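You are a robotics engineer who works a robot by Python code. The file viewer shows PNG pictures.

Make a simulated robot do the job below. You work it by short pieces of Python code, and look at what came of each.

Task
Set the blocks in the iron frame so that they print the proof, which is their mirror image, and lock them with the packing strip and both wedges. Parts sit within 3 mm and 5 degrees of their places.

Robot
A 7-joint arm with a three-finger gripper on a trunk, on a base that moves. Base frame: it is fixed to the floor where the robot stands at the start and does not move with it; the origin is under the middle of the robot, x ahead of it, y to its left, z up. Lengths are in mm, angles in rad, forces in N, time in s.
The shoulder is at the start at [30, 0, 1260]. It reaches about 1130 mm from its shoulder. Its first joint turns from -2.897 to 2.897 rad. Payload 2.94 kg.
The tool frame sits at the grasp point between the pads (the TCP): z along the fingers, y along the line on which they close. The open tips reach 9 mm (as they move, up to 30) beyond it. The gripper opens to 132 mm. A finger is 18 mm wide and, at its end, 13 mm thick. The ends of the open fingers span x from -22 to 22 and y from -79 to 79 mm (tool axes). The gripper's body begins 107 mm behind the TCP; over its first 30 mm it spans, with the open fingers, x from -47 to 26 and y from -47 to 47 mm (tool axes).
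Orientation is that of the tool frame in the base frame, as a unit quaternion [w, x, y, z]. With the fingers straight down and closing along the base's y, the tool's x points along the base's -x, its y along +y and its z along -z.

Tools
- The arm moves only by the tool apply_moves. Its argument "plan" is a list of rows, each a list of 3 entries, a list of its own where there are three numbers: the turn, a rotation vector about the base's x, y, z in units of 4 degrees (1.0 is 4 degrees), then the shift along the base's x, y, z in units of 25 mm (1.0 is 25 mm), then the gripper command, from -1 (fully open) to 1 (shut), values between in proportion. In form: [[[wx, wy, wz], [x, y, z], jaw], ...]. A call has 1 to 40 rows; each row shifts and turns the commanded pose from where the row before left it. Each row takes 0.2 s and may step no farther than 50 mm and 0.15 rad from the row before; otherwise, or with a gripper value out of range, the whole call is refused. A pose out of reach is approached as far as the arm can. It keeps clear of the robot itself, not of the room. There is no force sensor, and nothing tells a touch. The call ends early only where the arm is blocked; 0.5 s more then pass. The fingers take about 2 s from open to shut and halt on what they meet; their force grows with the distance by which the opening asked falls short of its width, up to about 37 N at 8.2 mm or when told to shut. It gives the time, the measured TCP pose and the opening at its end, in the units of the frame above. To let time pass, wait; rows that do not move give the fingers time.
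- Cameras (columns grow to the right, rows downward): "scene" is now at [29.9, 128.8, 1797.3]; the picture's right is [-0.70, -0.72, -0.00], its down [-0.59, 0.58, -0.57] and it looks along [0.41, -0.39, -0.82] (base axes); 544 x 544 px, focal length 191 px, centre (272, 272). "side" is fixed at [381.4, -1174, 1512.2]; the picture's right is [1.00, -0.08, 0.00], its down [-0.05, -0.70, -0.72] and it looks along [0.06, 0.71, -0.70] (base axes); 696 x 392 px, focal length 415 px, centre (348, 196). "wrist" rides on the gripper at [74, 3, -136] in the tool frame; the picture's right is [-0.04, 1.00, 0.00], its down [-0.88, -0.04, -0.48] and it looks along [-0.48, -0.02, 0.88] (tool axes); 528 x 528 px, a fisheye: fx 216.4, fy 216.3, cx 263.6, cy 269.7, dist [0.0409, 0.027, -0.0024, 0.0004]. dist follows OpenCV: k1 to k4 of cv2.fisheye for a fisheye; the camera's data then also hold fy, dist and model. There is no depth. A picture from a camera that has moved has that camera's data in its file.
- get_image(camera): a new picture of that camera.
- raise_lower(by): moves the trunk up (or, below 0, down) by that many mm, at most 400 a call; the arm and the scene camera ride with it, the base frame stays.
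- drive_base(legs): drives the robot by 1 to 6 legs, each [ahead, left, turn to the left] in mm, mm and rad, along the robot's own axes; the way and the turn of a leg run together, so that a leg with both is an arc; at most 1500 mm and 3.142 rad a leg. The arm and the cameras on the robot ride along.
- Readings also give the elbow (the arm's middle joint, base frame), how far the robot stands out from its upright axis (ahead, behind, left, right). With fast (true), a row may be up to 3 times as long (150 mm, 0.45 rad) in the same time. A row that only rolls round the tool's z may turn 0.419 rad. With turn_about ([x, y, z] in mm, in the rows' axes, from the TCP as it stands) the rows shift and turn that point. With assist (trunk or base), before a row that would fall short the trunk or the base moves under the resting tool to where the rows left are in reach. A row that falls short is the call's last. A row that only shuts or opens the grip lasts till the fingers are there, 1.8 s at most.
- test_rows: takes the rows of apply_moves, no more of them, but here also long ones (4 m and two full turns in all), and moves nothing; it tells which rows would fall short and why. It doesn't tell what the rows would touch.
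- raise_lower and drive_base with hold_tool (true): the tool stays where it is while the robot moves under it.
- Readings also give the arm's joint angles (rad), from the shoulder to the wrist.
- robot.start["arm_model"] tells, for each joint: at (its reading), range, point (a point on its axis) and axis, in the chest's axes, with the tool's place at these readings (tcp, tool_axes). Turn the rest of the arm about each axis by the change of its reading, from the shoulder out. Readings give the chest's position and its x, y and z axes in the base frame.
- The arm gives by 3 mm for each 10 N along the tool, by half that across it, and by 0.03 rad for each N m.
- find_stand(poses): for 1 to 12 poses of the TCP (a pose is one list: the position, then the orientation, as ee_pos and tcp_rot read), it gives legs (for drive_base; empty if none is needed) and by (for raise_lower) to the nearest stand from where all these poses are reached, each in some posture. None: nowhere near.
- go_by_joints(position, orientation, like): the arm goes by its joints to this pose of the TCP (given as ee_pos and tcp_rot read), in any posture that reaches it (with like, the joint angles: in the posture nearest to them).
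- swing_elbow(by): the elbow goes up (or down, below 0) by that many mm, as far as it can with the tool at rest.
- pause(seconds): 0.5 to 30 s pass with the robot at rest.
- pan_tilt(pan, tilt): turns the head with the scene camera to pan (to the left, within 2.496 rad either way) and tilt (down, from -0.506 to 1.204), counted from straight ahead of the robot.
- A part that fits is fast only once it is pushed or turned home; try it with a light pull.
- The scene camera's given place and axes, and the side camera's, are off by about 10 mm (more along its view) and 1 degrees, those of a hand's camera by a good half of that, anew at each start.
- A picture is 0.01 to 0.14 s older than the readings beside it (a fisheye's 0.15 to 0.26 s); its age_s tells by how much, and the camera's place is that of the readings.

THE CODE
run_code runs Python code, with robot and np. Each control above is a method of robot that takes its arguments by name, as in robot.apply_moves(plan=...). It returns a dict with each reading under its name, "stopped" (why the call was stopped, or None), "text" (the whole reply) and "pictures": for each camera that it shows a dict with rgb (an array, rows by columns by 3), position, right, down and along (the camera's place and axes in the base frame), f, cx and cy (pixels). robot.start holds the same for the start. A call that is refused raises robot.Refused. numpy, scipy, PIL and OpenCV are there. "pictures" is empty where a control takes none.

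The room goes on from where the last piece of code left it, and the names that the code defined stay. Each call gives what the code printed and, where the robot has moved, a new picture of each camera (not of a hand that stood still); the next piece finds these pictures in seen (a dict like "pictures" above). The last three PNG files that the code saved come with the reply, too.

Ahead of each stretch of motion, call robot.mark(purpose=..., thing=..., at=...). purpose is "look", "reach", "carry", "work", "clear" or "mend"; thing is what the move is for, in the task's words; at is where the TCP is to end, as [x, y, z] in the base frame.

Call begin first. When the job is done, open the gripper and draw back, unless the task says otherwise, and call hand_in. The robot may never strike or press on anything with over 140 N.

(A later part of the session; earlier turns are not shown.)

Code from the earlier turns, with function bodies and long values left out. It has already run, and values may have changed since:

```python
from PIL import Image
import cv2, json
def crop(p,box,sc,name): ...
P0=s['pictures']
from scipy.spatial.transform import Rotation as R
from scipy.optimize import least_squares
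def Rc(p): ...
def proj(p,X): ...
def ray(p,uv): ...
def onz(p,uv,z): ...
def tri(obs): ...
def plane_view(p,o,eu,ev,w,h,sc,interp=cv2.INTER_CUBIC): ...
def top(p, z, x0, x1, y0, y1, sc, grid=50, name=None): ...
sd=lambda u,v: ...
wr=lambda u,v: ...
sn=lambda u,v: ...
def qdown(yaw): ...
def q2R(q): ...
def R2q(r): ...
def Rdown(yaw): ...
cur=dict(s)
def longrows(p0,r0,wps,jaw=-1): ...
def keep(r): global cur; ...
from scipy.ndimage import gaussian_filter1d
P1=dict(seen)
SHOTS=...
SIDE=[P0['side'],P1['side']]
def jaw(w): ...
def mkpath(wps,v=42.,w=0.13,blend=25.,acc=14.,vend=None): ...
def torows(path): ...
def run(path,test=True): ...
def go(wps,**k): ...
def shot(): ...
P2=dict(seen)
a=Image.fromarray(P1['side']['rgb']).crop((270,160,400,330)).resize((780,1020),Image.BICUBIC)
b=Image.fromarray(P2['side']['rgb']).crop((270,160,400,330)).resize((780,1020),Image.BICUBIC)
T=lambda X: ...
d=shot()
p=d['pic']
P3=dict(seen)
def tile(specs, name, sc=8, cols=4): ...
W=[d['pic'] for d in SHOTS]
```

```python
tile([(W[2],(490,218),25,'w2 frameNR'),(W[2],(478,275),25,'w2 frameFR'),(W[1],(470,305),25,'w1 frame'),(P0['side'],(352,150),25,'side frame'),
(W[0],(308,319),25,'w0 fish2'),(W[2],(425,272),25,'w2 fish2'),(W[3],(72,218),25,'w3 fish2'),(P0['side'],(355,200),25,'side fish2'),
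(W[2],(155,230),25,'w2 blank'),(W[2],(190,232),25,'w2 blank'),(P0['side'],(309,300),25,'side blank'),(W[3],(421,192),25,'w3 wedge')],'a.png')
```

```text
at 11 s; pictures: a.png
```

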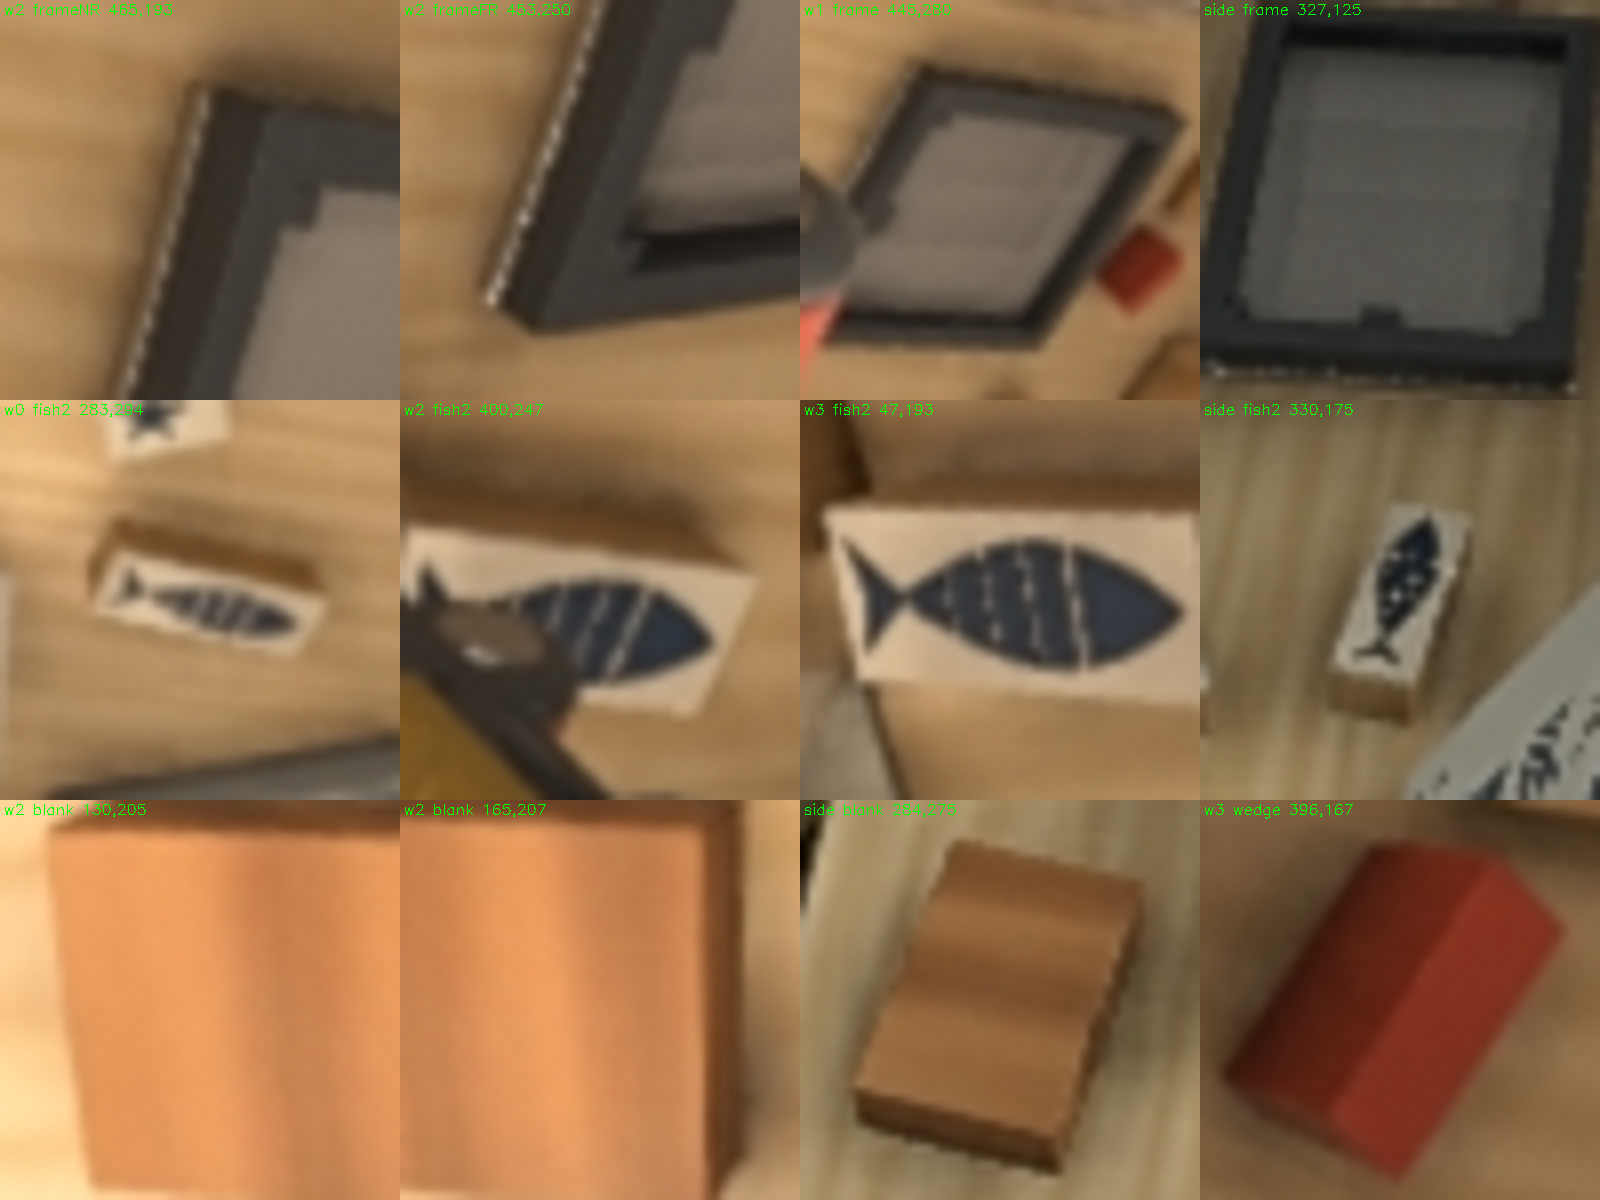

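```python
def tl(u0,v0,X,Y): return np.array([u0+((X%400)+.5)/8-.5,v0+((Y%400)+.5)/8-.5])
OBS=[]
def add(view,u0,v0,obj,**pts):
    for k,(X,Y) in pts.items(): OBS.append((view,obj+'.'+k,tl(u0,v0,X,Y)))
add(0,278,268,'st',a=(133,166),b=(258,145),c=(272,244),d=(150,270),s=(189,220),bd=(223,187),sd=(241,167))
add(2,383,187,'st',a=(476,113),b=(712,30),c=(746,288),d=(525,376),s=(600,238),bd=(655,143),sd=(686,85),a_=(410,95))
add(3,15,130,'st',bd=(976,136),sd=(981,71),s=(969,244),c=(1092,241),d=(972,383),b=(997,18),c_=(1192,232))
add('S',297,183,'st',b=(1327,157),c=(1447,135),d=(1470,230),a=(1351,250),s=(1416,191),bd=(1374,178),sd=(1351,167),a_=(1355,287),d_=(1472,266))
add(3,243,302,'s2',h=(1080,760),e=(1168,597),f=(920,532),g=(850,700),f_=(932,452),e_=(1155,518))
add(0,331,333,'s2',h=(215,648),e=(262,592),f=(207,572),g=(150,628))
add(2,451,315,'s2',h=(592,652),e=(690,540),f=(632,519),g=(537,633),f_=(585,468),g_=(492,580))
add('S',400,130,'s2',h=(1400,545),e=(1310,518),f=(1267,578),g=(1362,610))
add(1,282,279,'s1',h=(268,978),i=(144,977),j=(137,1077),k=(254,1078))
add(2,99,270,'s1',h=(636,930),i=(477,955),j=(570,1136),h_=(693,872))
add('S',320,323,'s1',h=(919,904),k=(1083,904),j=(1084,1064),i=(918,1064),i_=(921,1102),j_=(1080,1102))
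add(0,283,294,'f2',a=(116,550),b=(328,603),c=(302,657),d=(90,610))
add(2,400,247,'f2',a=(410,527),b=(757,575),c=(695,714))
add(3,47,193,'f2',a=(824,510),b=(1196,513),d=(862,680))
add('S',330,175,'f2',a=(1332,669),b=(1392,503),c=(1471,513),d=(1417,682))
add(2,465,193,'fr',NR=(268,112)); add(2,453,250,'fr',FR=(538,334))
add(1,445,280,'fr',NR=(937,78),NL=(1186,123),FL=(1040,350))
for k,(X,Y) in dict(NR=(198,168),NL=(1147,140),FL=(1098,711),FR=(277,729)).items(): OBS.append((3,'fr.'+k,np.array([100+(X+.5)/4-.5,60+(Y+.5)/4-.5])))
for k,(X,Y) in dict(NL=(172,240),FL=(692,267)).items(): OBS.append(('S','fr.'+k,np.array([320+(X+.5)/12-.5,105+(Y+.5)/12-.5])))
add(2,130,205,'bl',a=(48,828),d=(92,1186)); add(2,165,207,'bl',b=(703,822))
add('S',284,275,'bl',a=(853,1090),b=(957,840),c=(1143,884),d=(1061,1137),a_=(858,1122),d_=(1060,1173))
CAL=dict(w=np.zeros(6),s=np.zeros(6))
def corr(p,c):
    M=Rc(p); q=dict(p); M2=R.from_rotvec(c[:3]).as_matrix()@M
    q['right'],q['down'],q['along']=M2; q['position']=np.asarray(p['position'],float)+M.T@c[3:]; return q
def cam(v,cal=None):
    cal=cal or CAL
    return corr(P0['side'],cal['s']) if v=='S' else corr(SHOTS[v]['pic'],cal['w'])
names=sorted({n.rstrip('_') for v,n,uv in OBS})
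def zg(n):
    if n.endswith('_'): return 0
    return {'fr':2,'bl':3}.get(n[:2],1)
z0=np.array([728,750,742,745.])
xy0=[]
for n in names:
    v,m,uv=[o for o in OBS if o[1].rstrip('_')==n][0]; xy0.append(onz(cam(v),uv,z0[zg(m)])[:2])
def res(x,ret=False):
    cal=dict(w=x[:6]*[.01,.01,.01,1,1,1],s=x[6:12]*[.01,.01,.01,1,1,1]); z=x[12:16]; xy=x[16:].reshape(-1,2)
    cs={v:cam(v,cal) for v in [0,1,2,3,'S']}
    r=[proj(cs[v],np.r_[xy[names.index(n.rstrip('_'))],z[zg(n)]])-uv for v,n,uv in OBS]
    if ret: return cal,z,xy,np.array(r)
    return np.r_[np.ravel(r)/0.35,x[:3]/1.0,x[3:6]/5,x[6:9]/1.7,x[9:12]/12]
o=least_squares(res,np.r_[np.zeros(12),z0,np.ravel(xy0)],loss='soft_l1')
CAL,Z,xy,rr=res(o.x,True); cov=np.linalg.inv(o.jac.T@o.jac)
print(CAL,Z,np.sqrt(np.diag(cov))[:16].round(2),'rms',np.sqrt((rr**2).mean()))
for v in [0,1,2,3,'S']: print(v,np.sqrt((rr[[a[0]==v for a in OBS]]**2).mean()).round(2),rr[[a[0]==v for a in OBS]].mean(0).round(2))
PT=dict(zip(names,xy))
for n in names: print(n,PT[n].round(1))
for ob,ks in dict(st='abcd',s2='hefg',s1='hijk',f2='abcd',bl='abcd',fr=['NR','NL','FL','FR']).items():
    q=np.array([PT[ob+'.'+k] for k in ks]); dd=np.roll(q,-1,0)-q
    print(ob,q.mean(0).round(1),np.linalg.norm(dd,axis=1).round(1),np.degrees(np.arctan2(dd[:,1],dd[:,0])).round(1))
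```

```text
{'w': array([-7.92128717e-04,  9.60815497e-03,  3.43206590e-03, -6.27114819e+00,
       -3.83215429e+00, -2.98402621e+00]), 's': array([ 3.23023160e-03, -7.52561742e-03, -7.54146206e-03, -4.06406351e+00,
       -5.20939551e-01,  7.29586763e+00])} [721.14055132 740.29269888 737.34668828 738.91221238] [0.18 0.1  0.07 3.98 3.46 5.22 0.41 0.33 0.32 3.92 6.33 5.15 5.89 5.87
 5.91 5.91] rms 0.3157433680702732
0 0.33 [-0.07 -0.07]
1 0.45 [-0.01  0.12]
2 0.3 [ 0.05 -0.02]
3 0.26 [-0.01  0.01]
S 0.31 [-0.02 -0.01]
bl.a [ 298.2 -712.6]
bl.b [ 324.3 -638.7]
bl.c [ 375.9 -657.3]
bl.d [ 349.6 -731.4]
f2.a [ 437.7 -430.7]
f2.b [ 464.7 -355.8]
f2.c [ 491.3 -364.2]
f2.d [ 464.  -439.6]
fr.FL [566.9 -76.1]
fr.FR [ 526.8 -285. ]
fr.NL [430.5 -50.8]
fr.NR [ 391.1 -258.9]
s1.h [ 385.7 -776.1]
s1.i [ 382.7 -816.5]
s1.j [ 422.  -819.9]
s1.k [ 426.1 -779.2]
s2.e [ 661.7 -183.6]
s2.f [ 640.3 -216.5]
s2.g [ 673.  -236.5]
s2.h [ 695.4 -203.1]
st.a [ 359.4 -442.6]
st.b [ 353.4 -403.2]
st.bd [ 367.6 -413.6]
st.c [ 392.  -396.6]
st.d [ 398.  -435.6]
st.s [ 380.2 -423.2]
st.sd [ 360.1 -408.1]
st [ 375.7 -419.5] [39.9 39.2 39.4 39.3] [  98.6    9.6  -81.2 -169.7]
s2 [ 667.6 -209.9] [39.  39.2 38.3 40.3] [ 150.  -123.1  -31.5   56.1]
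s1 [ 404.1 -797.9] [40.4 39.5 40.8 40.5] [-94.2  -4.9  84.3 175.6]
f2 [ 464.4 -397.6] [79.6 27.9 80.2 27.7] [  70.2  -17.5 -110.   161.3]
bl [ 337. -685.] [78.4 54.9 78.6 54.7] [  70.6  -19.8 -109.6  159.9]
fr [ 478.8 -167.7] [211.8 138.8 212.7 138.3] [  79.3  -10.5 -100.9  169.1]
at 11 s; pictures: none, as the robot has not moved
```

```python
tile([(W[3],(370,270),40,'w3 dbl'),(W[3],(175,285),40,'w3 thumb'),(W[0],(370,270),40,'w0 dbl'),(W[0],(175,285),40,'w0 thumb')],'a.png',sc=9,cols=2)
def T2B(d,X): return d['p']+d['r'].apply(X)
for X in [(22,66,9),(4,66,9),(-4,66,9),(-22,66,9),(9,-66,9),(-9,-66,9),(22,79,9),(9,-79,9)]:
    print(X,proj(W[3],T2B(SHOTS[3],X)).round(1),proj(cam(3),T2B(SHOTS[3],X)).round(1))
for i,d in enumerate(SHOTS): print(d['r'].inv().apply(d['pic']['position']-d['p']).round(2),(Rc(d['pic'])@d['r'].as_matrix()).round(4).ravel())
tile([(P0['side'],(185,125),40,'s0'),(P1['side'],(90,350),40,'s1'),(P1['side'],(135,255),40,'s1'),(P2['side'],(318,240),40,'s2')],'b.png',sc=9,cols=2)
for i in range(3):
  for X in [(22,66,9),(-22,66,9),(9,-79,9),(-9,-79,9),(-9,-66,9)]:
    print(i,X,proj(cam('S'),T2B(SHOTS[i],X)).round(1))
```

```text
(22, 66, 9) [353.  234.1] [361.3 240.5]
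(4, 66, 9) [350.1 256.1] [358.1 261.8]
(-4, 66, 9) [348.7 265.3] [356.5 270.6]
(-22, 66, 9) [345.6 284.6] [353.1 289.2]
(9, -66, 9) [179.2 256.8] [190.1 261.8]
(-9, -66, 9) [184.  276.9] [194.5 281.5]
(22, 79, 9) [368.7 234.1] [376.5 240.4]
(9, -79, 9) [164.4 257.7] [175.1 262.5]
[  71.77    2.97 -137.05] [-0.0438  0.999   0.0016 -0.8786 -0.0378 -0.476  -0.4755 -0.0222  0.8794]
[  74.87    1.2  -136.25] [-4.330e-02  9.991e-01 -6.000e-04 -8.793e-01 -3.840e-02 -4.747e-01
 -4.742e-01 -2.000e-02  8.802e-01]
[  72.81    3.24 -135.86] [-4.370e-02  9.990e-01  6.000e-04 -8.784e-01 -3.810e-02 -4.764e-01
 -4.760e-01 -2.130e-02  8.792e-01]
[  73.46    2.41 -136.17] [-0.0435  0.9991  0.0018 -0.8785 -0.0374 -0.4762 -0.4757 -0.0223  0.8793]
0 (22, 66, 9) [185.4 113.2]
0 (-22, 66, 9) [207.8 112.2]
0 (9, -79, 9) [177.3 158.7]
0 (-9, -79, 9) [187.8 158.2]
0 (-9, -66, 9) [189.1 153.6]
1 (22, 66, 9) [118.9 275.4]
1 (-22, 66, 9) [152.9 273. ]
1 (9, -79, 9) [ 90.5 386.1]
1 (-9, -79, 9) [107.6 384.6]
1 (-9, -66, 9) [111.4 372.6]
2 (22, 66, 9) [317.3 214.4]
2 (-22, 66, 9) [336.2 216.1]
2 (9, -79, 9) [311.4 266. ]
2 (-9, -79, 9) [320.  266.9]
2 (-9, -66, 9) [321.1 261.8]
at 11 s; pictures: a.png, b.png
```

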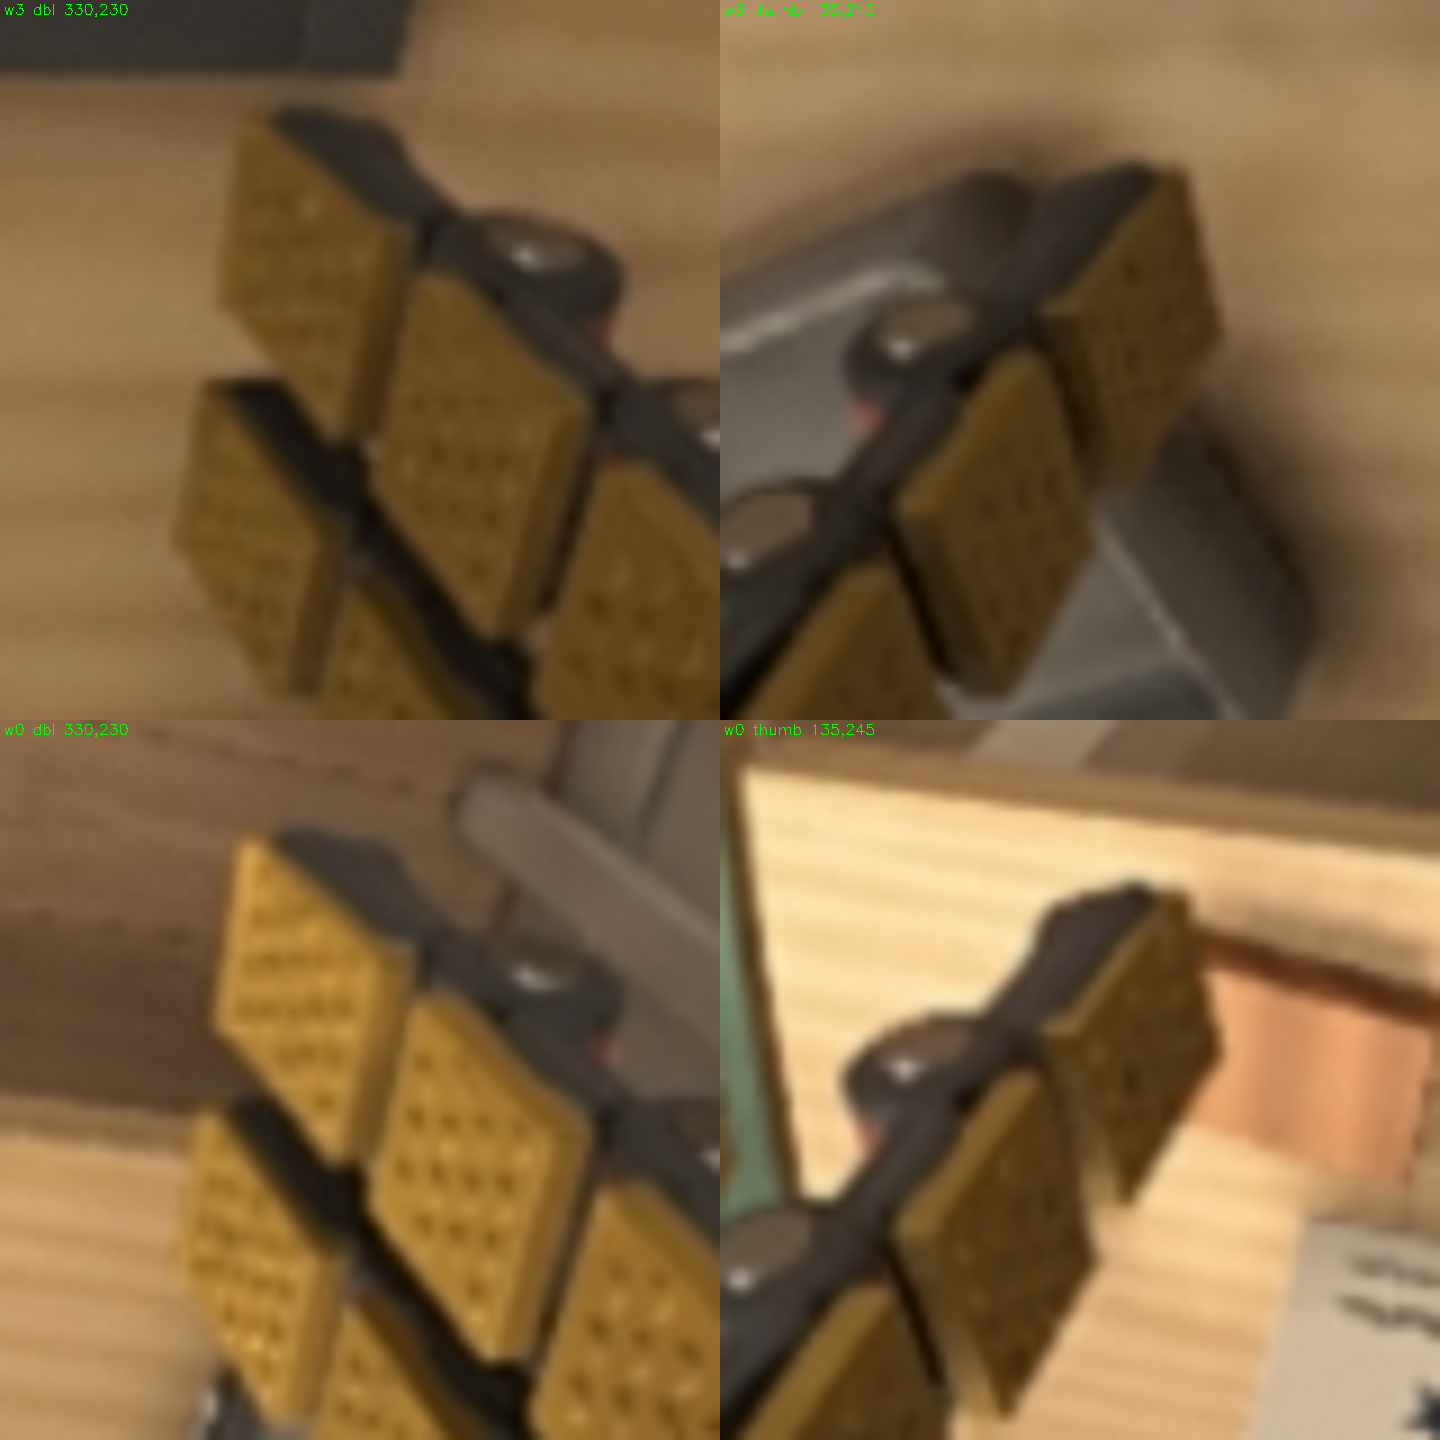

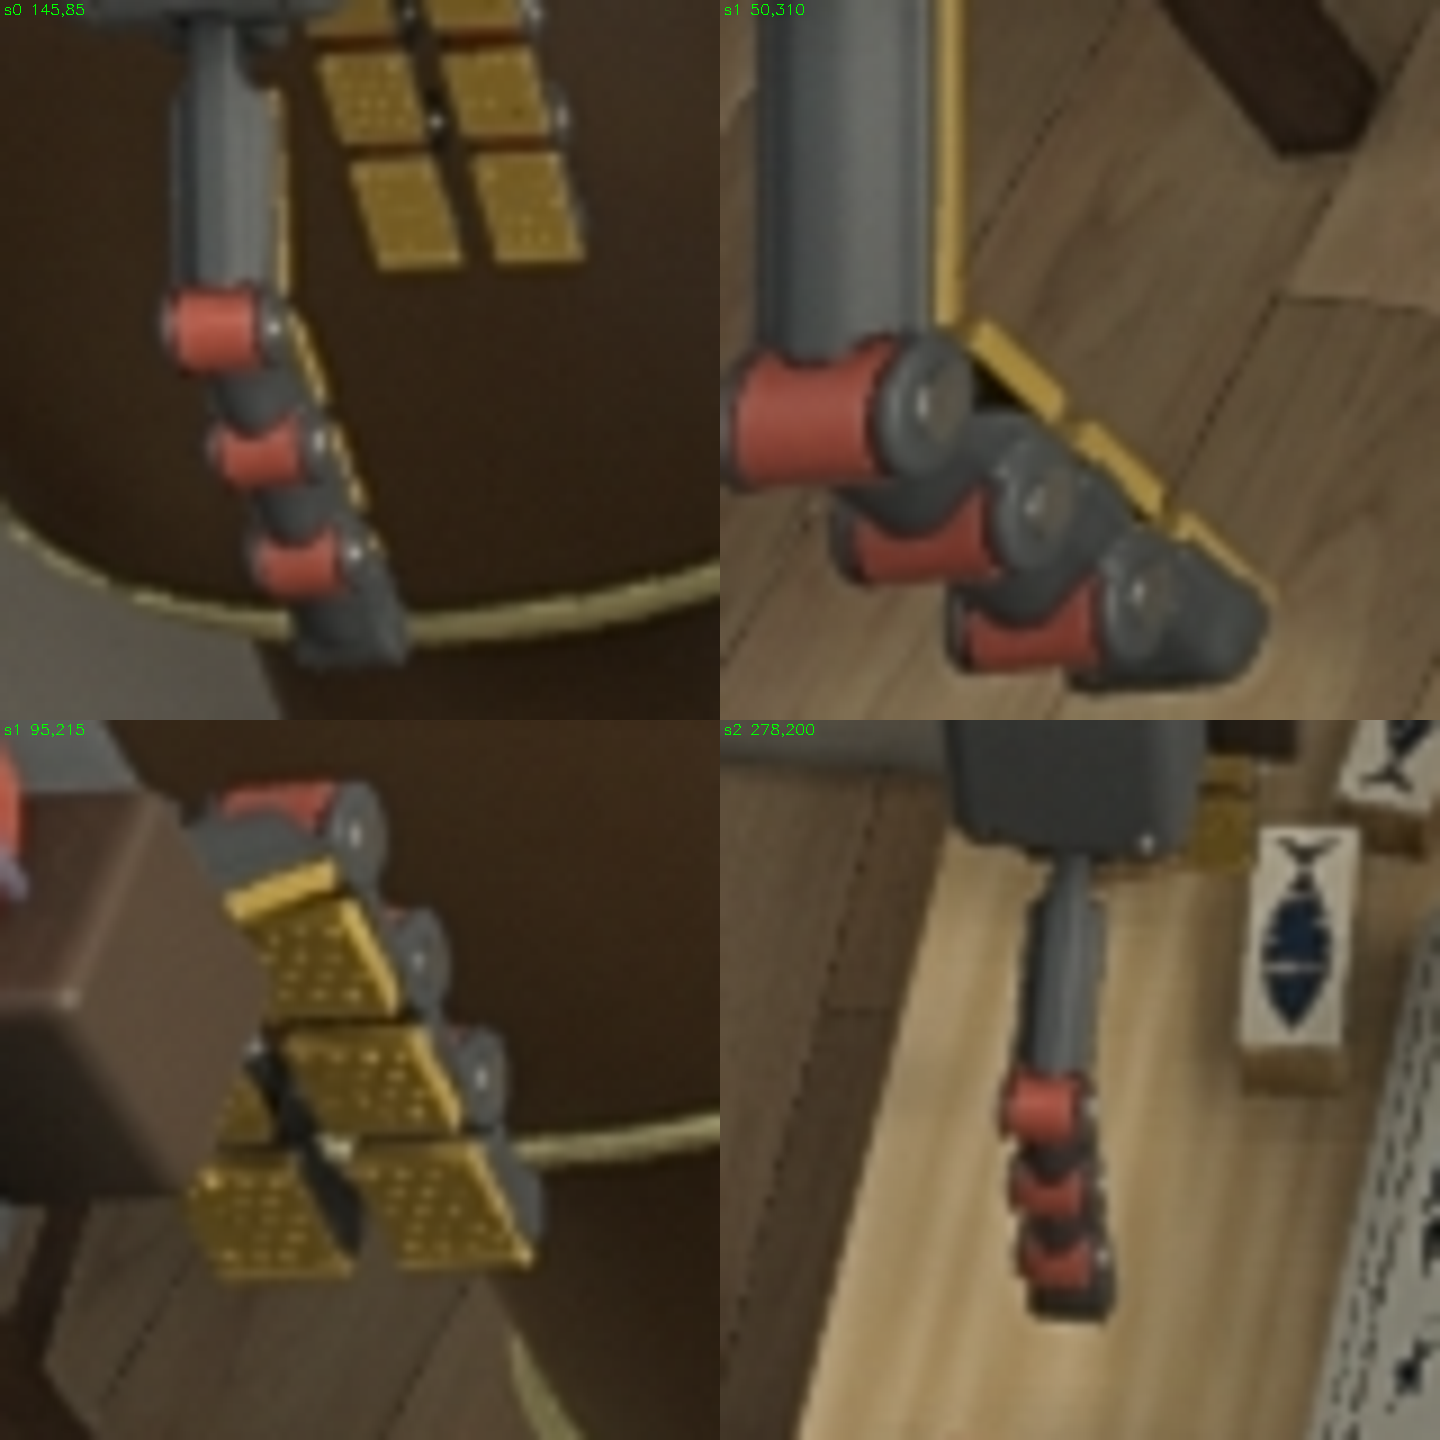

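```python
# nominal camera in tool frame
Mn=np.mean([Rc(d['pic'])@d['r'].as_matrix() for d in SHOTS],0); U,S_,Vt=np.linalg.svd(Mn); Mn=U@Vt
CN=dict(SHOTS[0]['pic']); CN.pop('rgb'); CN['position']=np.array([73.6,2.7,-136.2]); CN['right'],CN['down'],CN['along']=Mn
tipsW=np.array([(356.6,242.3),(353.7,262.9),(352.1,272.1),(348.9,290.1),(186.4,263.2),(190.4,281.8)])
tipsS={0:np.array([(186.9,114.6),(196.2,114.1),(199.8,113.8),(209.4,113.4)]),1:np.array([(118.7,276.4),(133.7,276.3),(139,275.8),(153.8,275.1)])}
def tips(op,zt,hw=9.,c=13.): return np.array([(c+hw,op/2,zt),(c-hw,op/2,zt),(-c+hw,op/2,zt),(-c-hw,op/2,zt),(hw,-op/2,zt),(-hw,-op/2,zt)])
def res2(x,ret=False):
    cal=dict(w=x[:6]*[.01,.01,.01,1,1,1],s=x[6:12]*[.01,.01,.01,1,1,1]); z=x[12:16]; g=x[16:19]; dn=x[19:31].reshape(4,3); xy=x[31:].reshape(-1,2)
    cs={v:cam(v,cal) for v in [0,1,2,3,'S']}
    for v in range(4): cs[v]['position']=cs[v]['position']+dn[v]
    r=[proj(cs[v],np.r_[xy[names.index(n.rstrip('_'))],z[zg(n)]])-uv for v,n,uv in OBS]
    tp=tips(132.2,9+g[0],9+g[1],13+g[2])
    rt=proj(corr(CN,cal['w']),tp)-tipsW
    rs=[proj(cs['S'],T2B(SHOTS[i],tp[:4]))-tipsS[i] for i in (0,1)]
    if ret: return cal,z,xy,np.array(r),rt,rs,g,dn
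    return np.r_[np.ravel(r)/0.35,rt.ravel()/.4,np.ravel(rs)/1.2,x[:3]/1.0,x[3:6]/5,x[6:9]/1.7,x[9:12]/12,g/[.7,.4,.4],dn.ravel()/.7]
o=least_squares(res2,np.r_[np.zeros(12),z0,np.zeros(15),np.ravel(xy0)],loss='soft_l1')
CAL,Z,xy,rr,rt,rs,g,dn=res2(o.x,True); cov=np.linalg.inv(o.jac.T@o.jac)
np.set_printoptions(suppress=True,precision=4,linewidth=170)
print(CAL,Z,np.sqrt(np.diag(cov))[:16].round(2),'rms',np.sqrt((rr**2).mean()));print(rt.round(2),np.round(rs,1),g,dn)
CT=corr(CN,CAL['w']); print(CT['position'])
PT=dict(zip(names,xy))
for ob,ks in dict(st='abcd',s2='hefg',s1='hijk',f2='abcd',bl='abcd',fr=['NR','NL','FL','FR']).items():
    q=np.array([PT[ob+'.'+k] for k in ks]); dd=np.roll(q,-1,0)-q
    print(ob,q.mean(0).round(1),np.linalg.norm(dd,axis=1).round(1),np.degrees(np.arctan2(dd[:,1],dd[:,0])).round(1))
```

```text
{'w': array([ 0.001 ,  0.0105,  0.0046, -2.9598, -4.8923, -3.8809]), 's': array([ 0.0045, -0.0072, -0.0058, -4.3271, -4.4118,  6.3462])} [721.506  740.6795 737.476  739.1002] [0.18 0.12 0.13 0.29 0.46 0.74 0.22 0.24 0.25 2.59 2.3  1.99 1.05 1.   1.1  1.14] rms 0.3108267578883808
[[ 0.06 -0.12]
 [-0.1  -0.07]
 [-0.   -0.08]
 [-0.02 -0.04]
 [-0.14  0.08]
 [ 0.28  0.37]] [[[-0.7 -0.2]
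  [-1.1 -0.1]
  [-0.5  0. ]
  [-1.2  0. ]]

 [[ 1.2  0.7]
  [-0.3 -0.1]
  [ 0.8 -0. ]
  [-0.5 -0.3]]] [ 0.0154 -0.2367 -0.075 ] [[-0.2186  0.1273 -0.2389]
 [ 0.5353 -0.2776 -0.0253]
 [-0.3172 -0.1703  0.5033]
 [-0.1779  0.255  -0.113 ]]
[  79.8727    0.0119 -137.2879]
st [ 375.2 -416.3] [39.9 39.3 39.5 39.4] [  98.7    9.8  -81.2 -169.7]
s2 [ 667.3 -206.4] [39.  39.2 38.4 40.3] [ 150.1 -123.   -31.4   56.2]
s1 [ 404.2 -795.7] [40.5 39.5 41.1 40.7] [-94.1  -4.9  84.4 176. ]
f2 [ 464.1 -394.3] [79.7 27.9 80.4 27.8] [  70.2  -17.5 -109.9  161.1]
bl [ 336.7 -682.4] [78.7 55.1 79.  54.9] [  70.6  -19.8 -109.5  159.9]
fr [ 478.4 -164.3] [211.7 138.8 212.9 138.4] [  79.3  -10.4 -100.8  169.1]
at 11 s; pictures: none, as the robot has not moved
```

```python
from scipy.ndimage import map_coordinates
def sample(p,X,ch=None):
    uv=proj(p,X); im=p['rgb'].astype(float)
    g=im.mean(2) if ch is None else im@np.array(ch,float)
    return map_coordinates(g,[uv[...,1],uv[...,0]],order=3,mode='nearest')
FR=dict(c=np.array([478.4,-164.3]),a=-10.75)
def axes(a):
    a=np.radians(a); return np.array([np.sin(a),-np.cos(a),0]),np.array([np.cos(a),np.sin(a),0])
def F(u,v,z,fr=None):
    fr=fr or FR; eu,ev=axes(fr['a']); u=np.asarray(u,float);v=np.asarray(v,float)
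    return np.r_[fr['c'],0]+u[...,None]*eu+v[...,None]*ev+np.asarray(z,float)[...,None]*np.array([0,0,1.])
def toF(X,fr=None):
    fr=fr or FR; eu,ev=axes(fr['a']); d=np.asarray(X,float)-np.r_[fr['c'],0]; return np.stack([d@eu,d@ev,d[...,2]],-1)
def fview(p,z,u0,u1,v0,v1,sc,name=None,grid=10,gain=1.,fr=None,alpha=.22):
    fr=fr or FR; eu,ev=axes(fr['a'])
    im=plane_view(p,F(u0,v1,z,fr),eu,-ev,u1-u0,v1-v0,sc)
    im=np.clip(255*(im/255.)**(1/gain),0,255).astype(np.uint8)
    if grid:
        ov=im.copy()
        for v in np.arange(np.ceil(v0/grid)*grid,v1,grid): r=int((v1-v)*sc); cv2.line(ov,(0,r),(im.shape[1],r),(0,255,255),1)
        for u in np.arange(np.ceil(u0/grid)*grid,u1,grid): c=int((u-u0)*sc); cv2.line(ov,(c,0),(c,im.shape[0]),(0,255,255),1)
        im=cv2.addWeighted(ov,alpha,im,1-alpha,0)
        for v in np.arange(np.ceil(v0/grid)*grid,v1,grid): r=int((v1-v)*sc); cv2.putText(im,'%d'%v,(2,r-2),0,.42,(255,0,0),1)
        for u in np.arange(np.ceil(u0/grid)*grid,u1,grid): c=int((u-u0)*sc); cv2.putText(im,'%d'%u,(c+2,12),0,.42,(255,0,0),1)
    if name: Image.fromarray(im).save(name)
    return im
fview(cam(3),737.5,-115,115,-78,78,7,'a.png',gain=1.8)
def edges(p,z,along,rng,tr,fr=None,thr=2.,ch=None):
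    t=np.arange(tr[0],tr[1],.05); s_=np.linspace(rng[0],rng[1],40); tt,ss=np.meshgrid(t,s_)
    X=F(ss,tt,z+0*tt,fr) if along=='u' else F(tt,ss,z+0*tt,fr)
    pr=sample(p,X,ch).mean(0); g=gaussian_filter1d(np.gradient(pr,t),5); a=np.abs(g)
    return [(round(float(t[i]),2),round(float(g[i]),1)) for i in range(1,len(t)-1) if a[i]>a[i-1] and a[i]>=a[i+1] and a[i]>thr]
p=cam(3)
for rng in [(-85,-50),(-20,20),(45,78)]:
    print('v edges',rng,edges(p,737.5,'u',rng,(-75,-45)),edges(p,737.5,'u',rng,(45,75)))
for rng in [(-42,-12),(12,42),(-5,5),(49,54),(-54,-49)]:
    print('u edges',rng,edges(p,737.5,'v',rng,(-112,-80)),edges(p,737.5,'v',rng,(72,112)))
print('posts',edges(p,737.5,'u',(86,92),(-60,60)))
print(toF(p['position']))
```

```text
v edges (-85, -50) [(-72.45, -3.7), (-70.2, -17.5), (-56.75, -12.4), (-53.05, 13.2), (-48.3, 5.5), (-46.65, 6.9)] [(50.5, -6.2), (53.45, -11.9), (57.05, 13.1), (70.6, 17.3)]
v edges (-20, 20) [(-73.65, -2.4), (-70.15, -19.3), (-56.5, -17.4), (-52.5, 10.8), (-48.6, 4.3), (-46.3, 6.2)] [(49.0, -8.6), (53.35, -22.4), (57.1, 17.3), (70.7, 21.6), (74.35, 2.4)]
v edges (45, 78) [(-73.2, -2.1), (-70.2, -24.5), (-68.5, 2.4), (-57.85, 5.9), (-56.35, -23.3), (-52.95, 17.7), (-49.75, 8.8), (-46.3, 7.5)] [(48.3, -9.9), (53.4, -48.7), (57.2, 21.4), (70.6, 22.2)]
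u edges (-42, -12) [(-109.3, -7.3), (-106.25, -7.1), (-92.45, -14.2), (-86.6, 13.5), (-84.55, 8.7)] [(80.45, -17.3), (85.2, -8.1), (87.9, -10.5), (90.0, 2.3), (93.85, 22.4), (107.0, 30.6), (110.85, 2.5)]
u edges (12, 42) [(-110.0, -5.3), (-106.45, -5.5), (-92.45, -12.2), (-86.65, 14.2), (-84.15, 7.0), (-80.75, 2.2)] [(82.75, -13.5), (85.35, -15.2), (87.6, -14.3), (93.9, 24.7), (107.2, 24.9), (111.45, 2.7)]
u edges (-5, 5) [(-109.65, -6.4), (-106.15, -4.6), (-92.45, -13.8), (-86.5, 12.8), (-84.4, 8.3)] [(72.55, -6.2), (76.45, -11.7), (78.8, -22.2), (81.1, 2.2), (84.1, 22.5), (92.8, -14.3), (94.55, 14.6), (104.85, -2.1), (107.05, 29.5), (111.25, 3.3)]
u edges (49, 54) [(-110.2, -5.9), (-106.4, -7.6), (-92.35, -19.7), (-86.9, 9.1)] [(77.25, -19.7), (78.65, -20.5), (84.35, 25.6), (92.9, -16.3), (94.55, 18.8), (105.15, -2.5), (107.25, 24.3)]
u edges (-54, -49) [(-109.2, -7.8), (-106.2, -8.4), (-92.55, -15.9), (-86.7, 5.4)] [(73.8, -4.9), (78.65, -11.8), (83.9, 26.7), (92.75, -19.9), (94.35, 22.7), (106.95, 29.8), (110.35, 3.2)]
posts [(-57.95, 5.2), (-56.65, -17.0), (-55.4, 12.1), (-50.05, 5.6), (-48.5, -34.4), (-42.8, 2.3), (-7.05, 24.7), (5.95, 6.9), (7.55, -34.9), (22.45, 2.3), (25.75, -2.3), (42.2, -3.1), (45.6, -3.8), (48.9, 27.6), (56.35, -8.0), (58.2, 12.7)]
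[  2.6367  -2.3948 936.0054]
at 11 s; pictures: a.png
```

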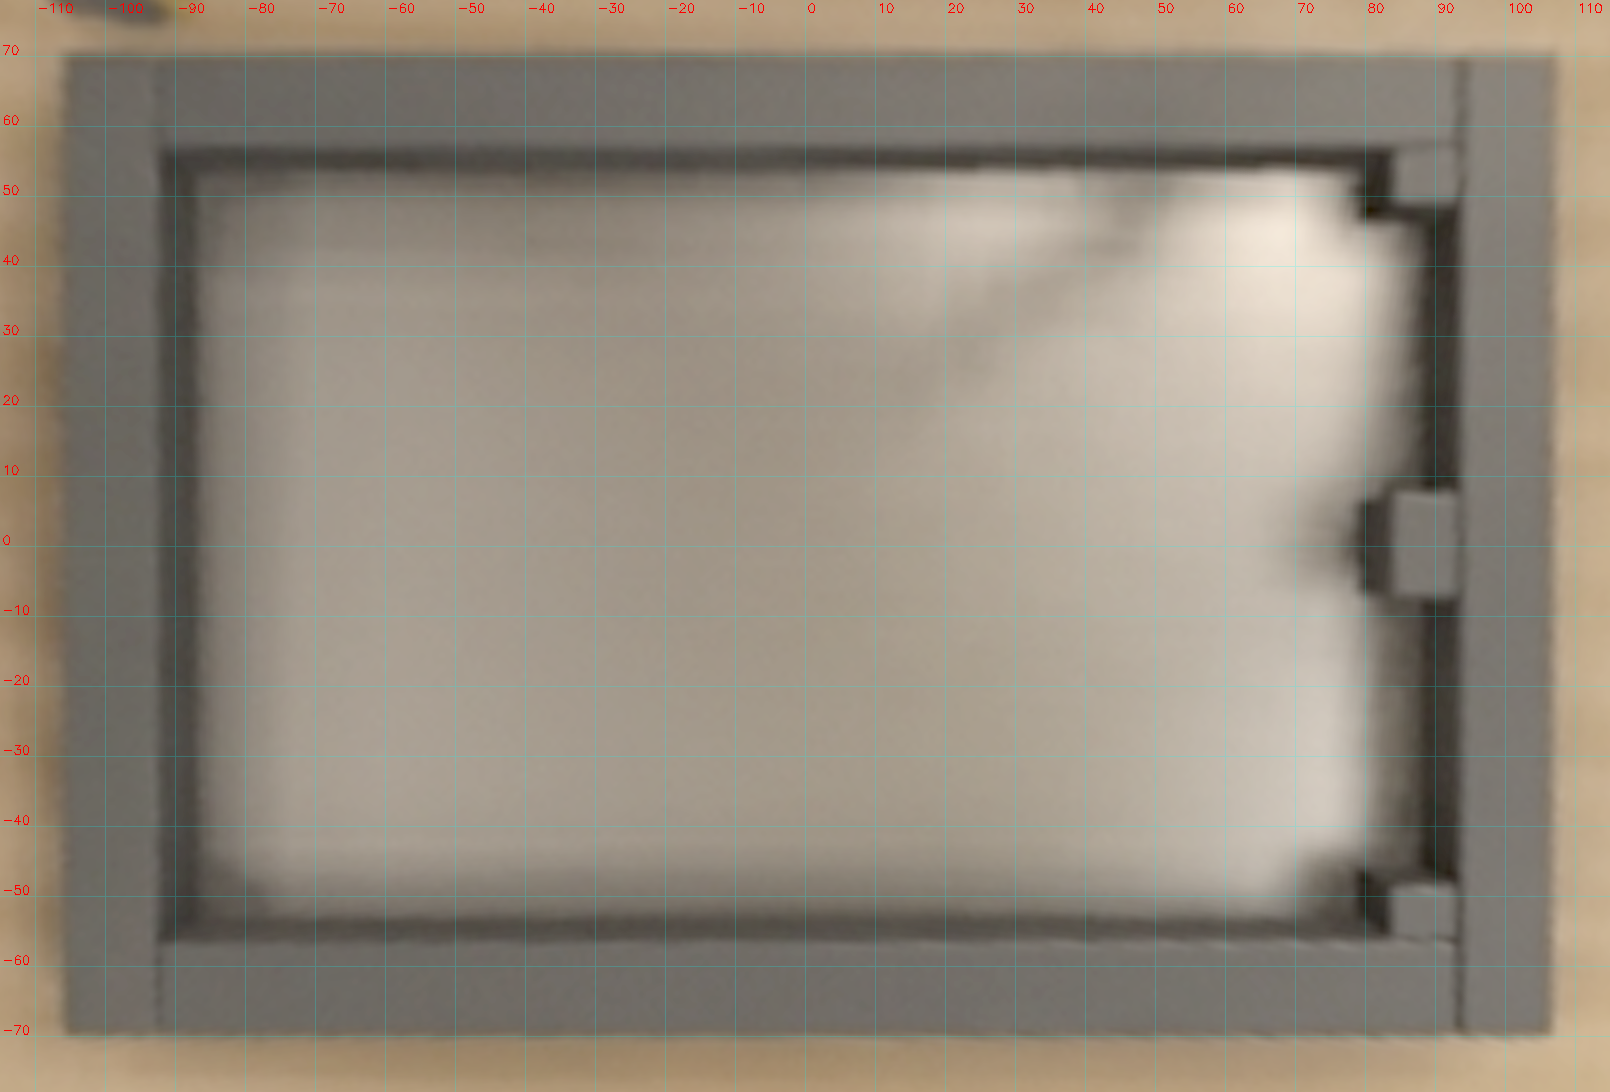

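```python
eu_,ev_=axes(FR['a']); FR['c']=FR['c']+0.55*eu_[:2]+0.3*ev_[:2]
def boxpts(b):
    # b: x,y,yaw(deg of local a-axis),la,lb,ztop,h
    x,y,a,la,lb,zt,h=b; a=np.radians(a); e1=np.array([np.cos(a),np.sin(a),0]); e2=np.array([-np.sin(a),np.cos(a),0])
    T=np.array([np.array([x,y,zt])+sa*la/2*e1+sb*lb/2*e2 for sa,sb in [(-1,-1),(1,-1),(1,1),(-1,1)]])
    return np.vstack([T,T-[0,0,h]])
def visedges(V,C,bottom=True):
    E=[(i,(i+1)%4) for i in range(4)]; cen=V.mean(0); vis=[]
    for i in range(4):
        j=(i+1)%4; n=np.cross(V[j]-V[i],V[i]-V[i+4]); n/=np.linalg.norm(n)
        if n@(V[i]-cen)<0:n=-n
        d=C-V[i]; vis.append(n@d/np.linalg.norm(d)>0.12)
    if bottom:
        for i in range(4):
            if vis[i]: E.append((i+4,(i+1)%4+4))
            if vis[i]!=vis[i-1]: E.append((i,i+4))
    return E
def draw(p,segs,name=None,sc=8,pad=12,box=None,gain=1.):
    uv=[proj(p,np.linspace(a,b,12)) for a,b in segs]; A=np.vstack(uv)
    u0,v0=np.floor(A.min(0)-pad).astype(int); u1,v1=np.ceil(A.max(0)+pad).astype(int)
    if box: u0,v0,u1,v1=box
    im=np.array(Image.fromarray(p['rgb']).crop((u0,v0,u1,v1)).resize(((u1-u0)*sc,(v1-v0)*sc),Image.BICUBIC))
    im=np.clip(255*(im/255.)**(1/gain),0,255).astype(np.uint8)
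    for q in uv: cv2.polylines(im,[np.round(((q-[u0,v0]+.5)*sc-.5)*16).astype(np.int32)],False,(0,255,0),1,cv2.LINE_AA,4)
    if name: Image.fromarray(im).save(name)
    return im
def boxsegs(p,V,bottom=True): return [(V[i],V[j]) for i,j in visedges(V,p['position'],bottom)]
def mosaic(ims,name,cols=3):
    H=max(i.shape[0] for i in ims);Wd=max(i.shape[1] for i in ims)
    out=np.zeros((H*int(np.ceil(len(ims)/cols)),Wd*min(cols,len(ims)),3),np.uint8)
    for k,i in enumerate(ims): out[(k//cols)*H:(k//cols)*H+i.shape[0],(k%cols)*Wd:(k%cols)*Wd+i.shape[1]]=i
    Image.fromarray(out).save(name)
def findedge(p,A,B,rad=2.,n=None,trim=.12,minG=3.):
    """returns t, measured uv, normal, strength"""
    ab=proj(p,np.array([A,B])); Lp=np.linalg.norm(ab[1]-ab[0]); n=n or max(int(Lp/2.5),2)
    t=np.linspace(trim,1-trim,n); X=A+t[:,None]*(B-A); uv=proj(p,X); tg=proj(p,X+1e-3*(B-A))-uv; tg/=np.linalg.norm(tg,axis=1,keepdims=True); nn=np.stack([-tg[:,1],tg[:,0]],1)
    o=np.arange(-rad-1,rad+1.01,.1)
    if '_f' not in p or p['_f'][0] is not p['rgb']:
        from scipy.ndimage import spline_filter
        p['_f']=(p['rgb'],[spline_filter(p['rgb'][...,c].astype(float)) for c in range(3)])
    pr=0
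    for sft in(-1,0,1):
        Q=uv[:,None]+o[None,:,None]*nn[:,None]+sft*tg[:,None]
        pr=pr+np.stack([map_coordinates(f,[Q[...,1],Q[...,0]],order=3,prefilter=False,mode='nearest') for f in p['_f'][1]],-1)/3
    G=np.linalg.norm(gaussian_filter1d(np.gradient(pr,o,axis=1),4,axis=1),axis=2)
    G2=G*np.exp(-(o/(1.6*rad))**2); k=10+np.argmax(G2[:,10:-10],1)
    for it in range(10):
        i=np.arange(n); k=np.clip(k+np.where(G[i,k+1]>G[i,k],1,np.where(G[i,k-1]>G[i,k],-1,0)),1,len(o)-2)
    st=G[np.arange(n),k]; ok=(st>minG)&(np.abs(o[k])<=rad)
    return t[ok],(uv+o[k][:,None]*nn)[ok],nn[ok],st[ok]
def fitedges(model,x0,sig,rads=(2.5,1.5,1.2),mask=None,verbose=False):
    """model(x)-> list of (cam, A, B); same length for all x"""
    x0=np.array(x0,float); sig=np.array(sig,float); fr=sig>0; x=x0.copy()
    for rad in rads:
        M=[]
        for p,A,B in model(x):
            t,uv,nn,st=findedge(p,A,B,rad)
            if mask is not None and len(t): ok=mask(p,uv); t,uv,nn,st=t[ok],uv[ok],nn[ok],st[ok]
            M.append((t,uv,nn,st))
        def rs(y,each=False):
            xx=x.copy(); xx[fr]=y
            r=[((proj(p,A+t[:,None]*(B-A))-uv)*nn).sum(1)/.25*np.minimum(1,st/20)**.5 for (p,A,B),(t,uv,nn,st) in zip(model(xx),M)]
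            if each: return r
            return np.concatenate(r+[(y-x0[fr])/sig[fr]])
        o=least_squares(rs,x[fr],loss='cauchy',x_scale=np.minimum(sig[fr],1)); x[fr]=o.x
    if verbose: print('   edges',[(len(r),round(float(np.median(r))*.25,2)) if len(r) else 0 for r in rs(x[fr],True)])
    return x
def fitbox(ps,b,sig=(5,5,5,0,0,0,0),bottom=True,skip=(),**k):
    Es=[[e for e in visedges(boxpts(b),p['position'],bottom) if e not in skip] for p in ps]
    def model(x):
        V=boxpts(x); return [(p,V[i],V[j]) for p,E in zip(ps,Es) for i,j in E]
    return fitedges(model,b,sig,**k)
ims=[]
for nm,v,b in [('blank',2,[336.7,-682.4,70.4,78.8,55,739.1,17.6]),('star1',2,[375.2,-416.3,9.5,39.5,39.5,740.7,19.2]),('shell2',3,[667.3,-206.4,-32.5,39.5,39.5,740.7,19.2]),('fish2',3,[464.1,-394.3,70.8,79.8,27.8,740.7,19.2]),('star1',3,[375.2,-416.3,9.5,39.5,39.5,740.7,19.2]),('waveA',3,[744,-241,-18,31.5,39.5,740.7,19.2])]:
    p=cam(v); x=fitbox([p],b,(5,5,5,3,3,0,3),verbose=True); print(nm,v,x.round(2),'bottom',round(x[5]-x[6],2)); ims.append(draw(p,boxsegs(p,boxpts(x)),sc=6,pad=6))
mosaic(ims,'a.png')
```

```text
edges [(24, -0.0), (19, -0.0), (26, 0.0), (18, 0.01), (17, -0.01), (3, -0.0), (25, -0.0), (4, -0.0)]
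blank 2 [ 337.28 -682.74   70.05   79.14   54.92  739.1    21.91] bottom 717.19
   edges [(13, -0.08), (12, -0.01), (13, -0.02), (12, 0.0), (12, 0.02), (1, -0.9), (9, -0.0), (4, 0.4)]
star1 2 [ 375.1  -416.9     9.62   39.69   39.87  740.7    20.85] bottom 719.85
   edges [(9, -0.04), (10, -0.01), (8, -0.07), (12, -0.01), (9, 0.09), (2, -1.17), (12, -0.0), (3, 0.31)]
shell2 3 [ 667.49 -207.33  -31.95   40.24   40.06  740.7    21.22] bottom 719.48
   edges [(18, -0.08), (9, -0.1), (18, -0.0), (8, -0.01), (9, 0.09), (5, 0.29), (15, -0.1), (4, -0.21)]
fish2 3 [ 463.9  -394.97   70.32   79.66   27.75  740.7    22.86] bottom 717.84
   edges [(9, -0.05), (9, -0.03), (12, -0.01), (5, 0.55), (3, 0.0), (3, 0.32), (11, 0.02), (4, 0.06)]
star1 3 [ 375.84 -416.27    9.02   38.7    39.74  740.7    17.28] bottom 723.42
   edges [(4, 0.02), (8, -0.04), (4, 0.04), (8, 0.02), (1, 0.27), (10, -0.0), (4, -0.24)]
waveA 3 [ 742.74 -243.18  -18.28   26.63   39.25  740.7    21.69] bottom 719.01
at 11 s; pictures: a.png
```

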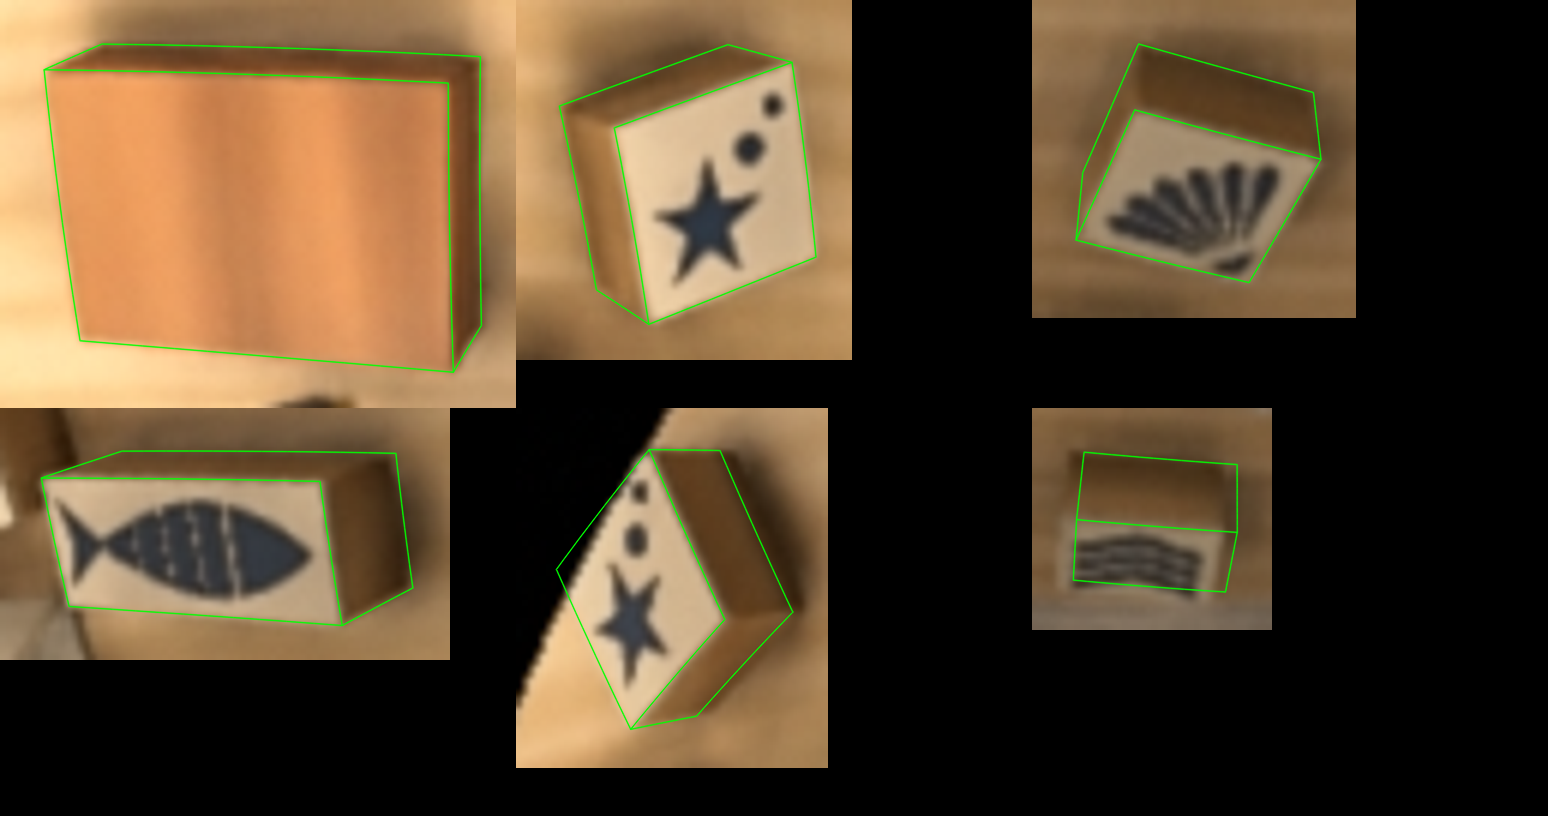

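```python
tile([(P0['scene'],(255,298),25,'sc0 frame'),(P0['scene'],(300,255),25,'sc0 proof'),(P0['scene'],(255,225),25,'sc0 sill'),(P0['scene'],(355,175),25,'sc0 sill2'),
(P1['scene'],(198,343),25,'sc1 frame'),(P1['scene'],(255,287),25,'sc1 proof'),(P1['scene'],(200,260),25,'sc1 sill'),(P1['scene'],(265,230),25,'sc1 sill2'),
(P0['side'],(480,115),25,'sill'),(P0['side'],(500,330),25,'sill'),(P0['side'],(435,275),25,'cyl'),(P0['side'],(468,337),25,'strip')],'a.png')
p=cam('S'); p['rgb']=P2['side']['rgb']; d=SHOTS[2]
im=plane_view(p,T2B(d,(130,0,-360)),d['r'].apply((-1,0,0)),d['r'].apply((0,0,1)),230,400,3).copy()
for z in range(-350,40,50): cv2.line(im,(0,(z+360)*3),(690,(z+360)*3),(0,255,255),1); cv2.putText(im,str(z),(2,(z+360)*3-2),0,.5,(255,0,0),1)
for x in range(-100,131,50): cv2.line(im,((130-x)*3,0),((130-x)*3,1200),(0,255,255),1); cv2.putText(im,str(x),((130-x)*3+2,12),0,.5,(255,0,0),1)
p=cam('S'); p['rgb']=P3['side']['rgb']; d=SHOTS[3]
im2=plane_view(p,T2B(d,(130,0,-360)),d['r'].apply((-1,0,0)),d['r'].apply((0,0,1)),230,400,3).copy()
for z in range(-350,40,50): cv2.line(im2,(0,(z+360)*3),(690,(z+360)*3),(0,255,255),1)
for x in range(-100,131,50): cv2.line(im2,((130-x)*3,0),((130-x)*3,1200),(0,255,255),1)
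mosaic([im,im2],'b.png')
```

```text
at 11 s; pictures: a.png, b.png
```

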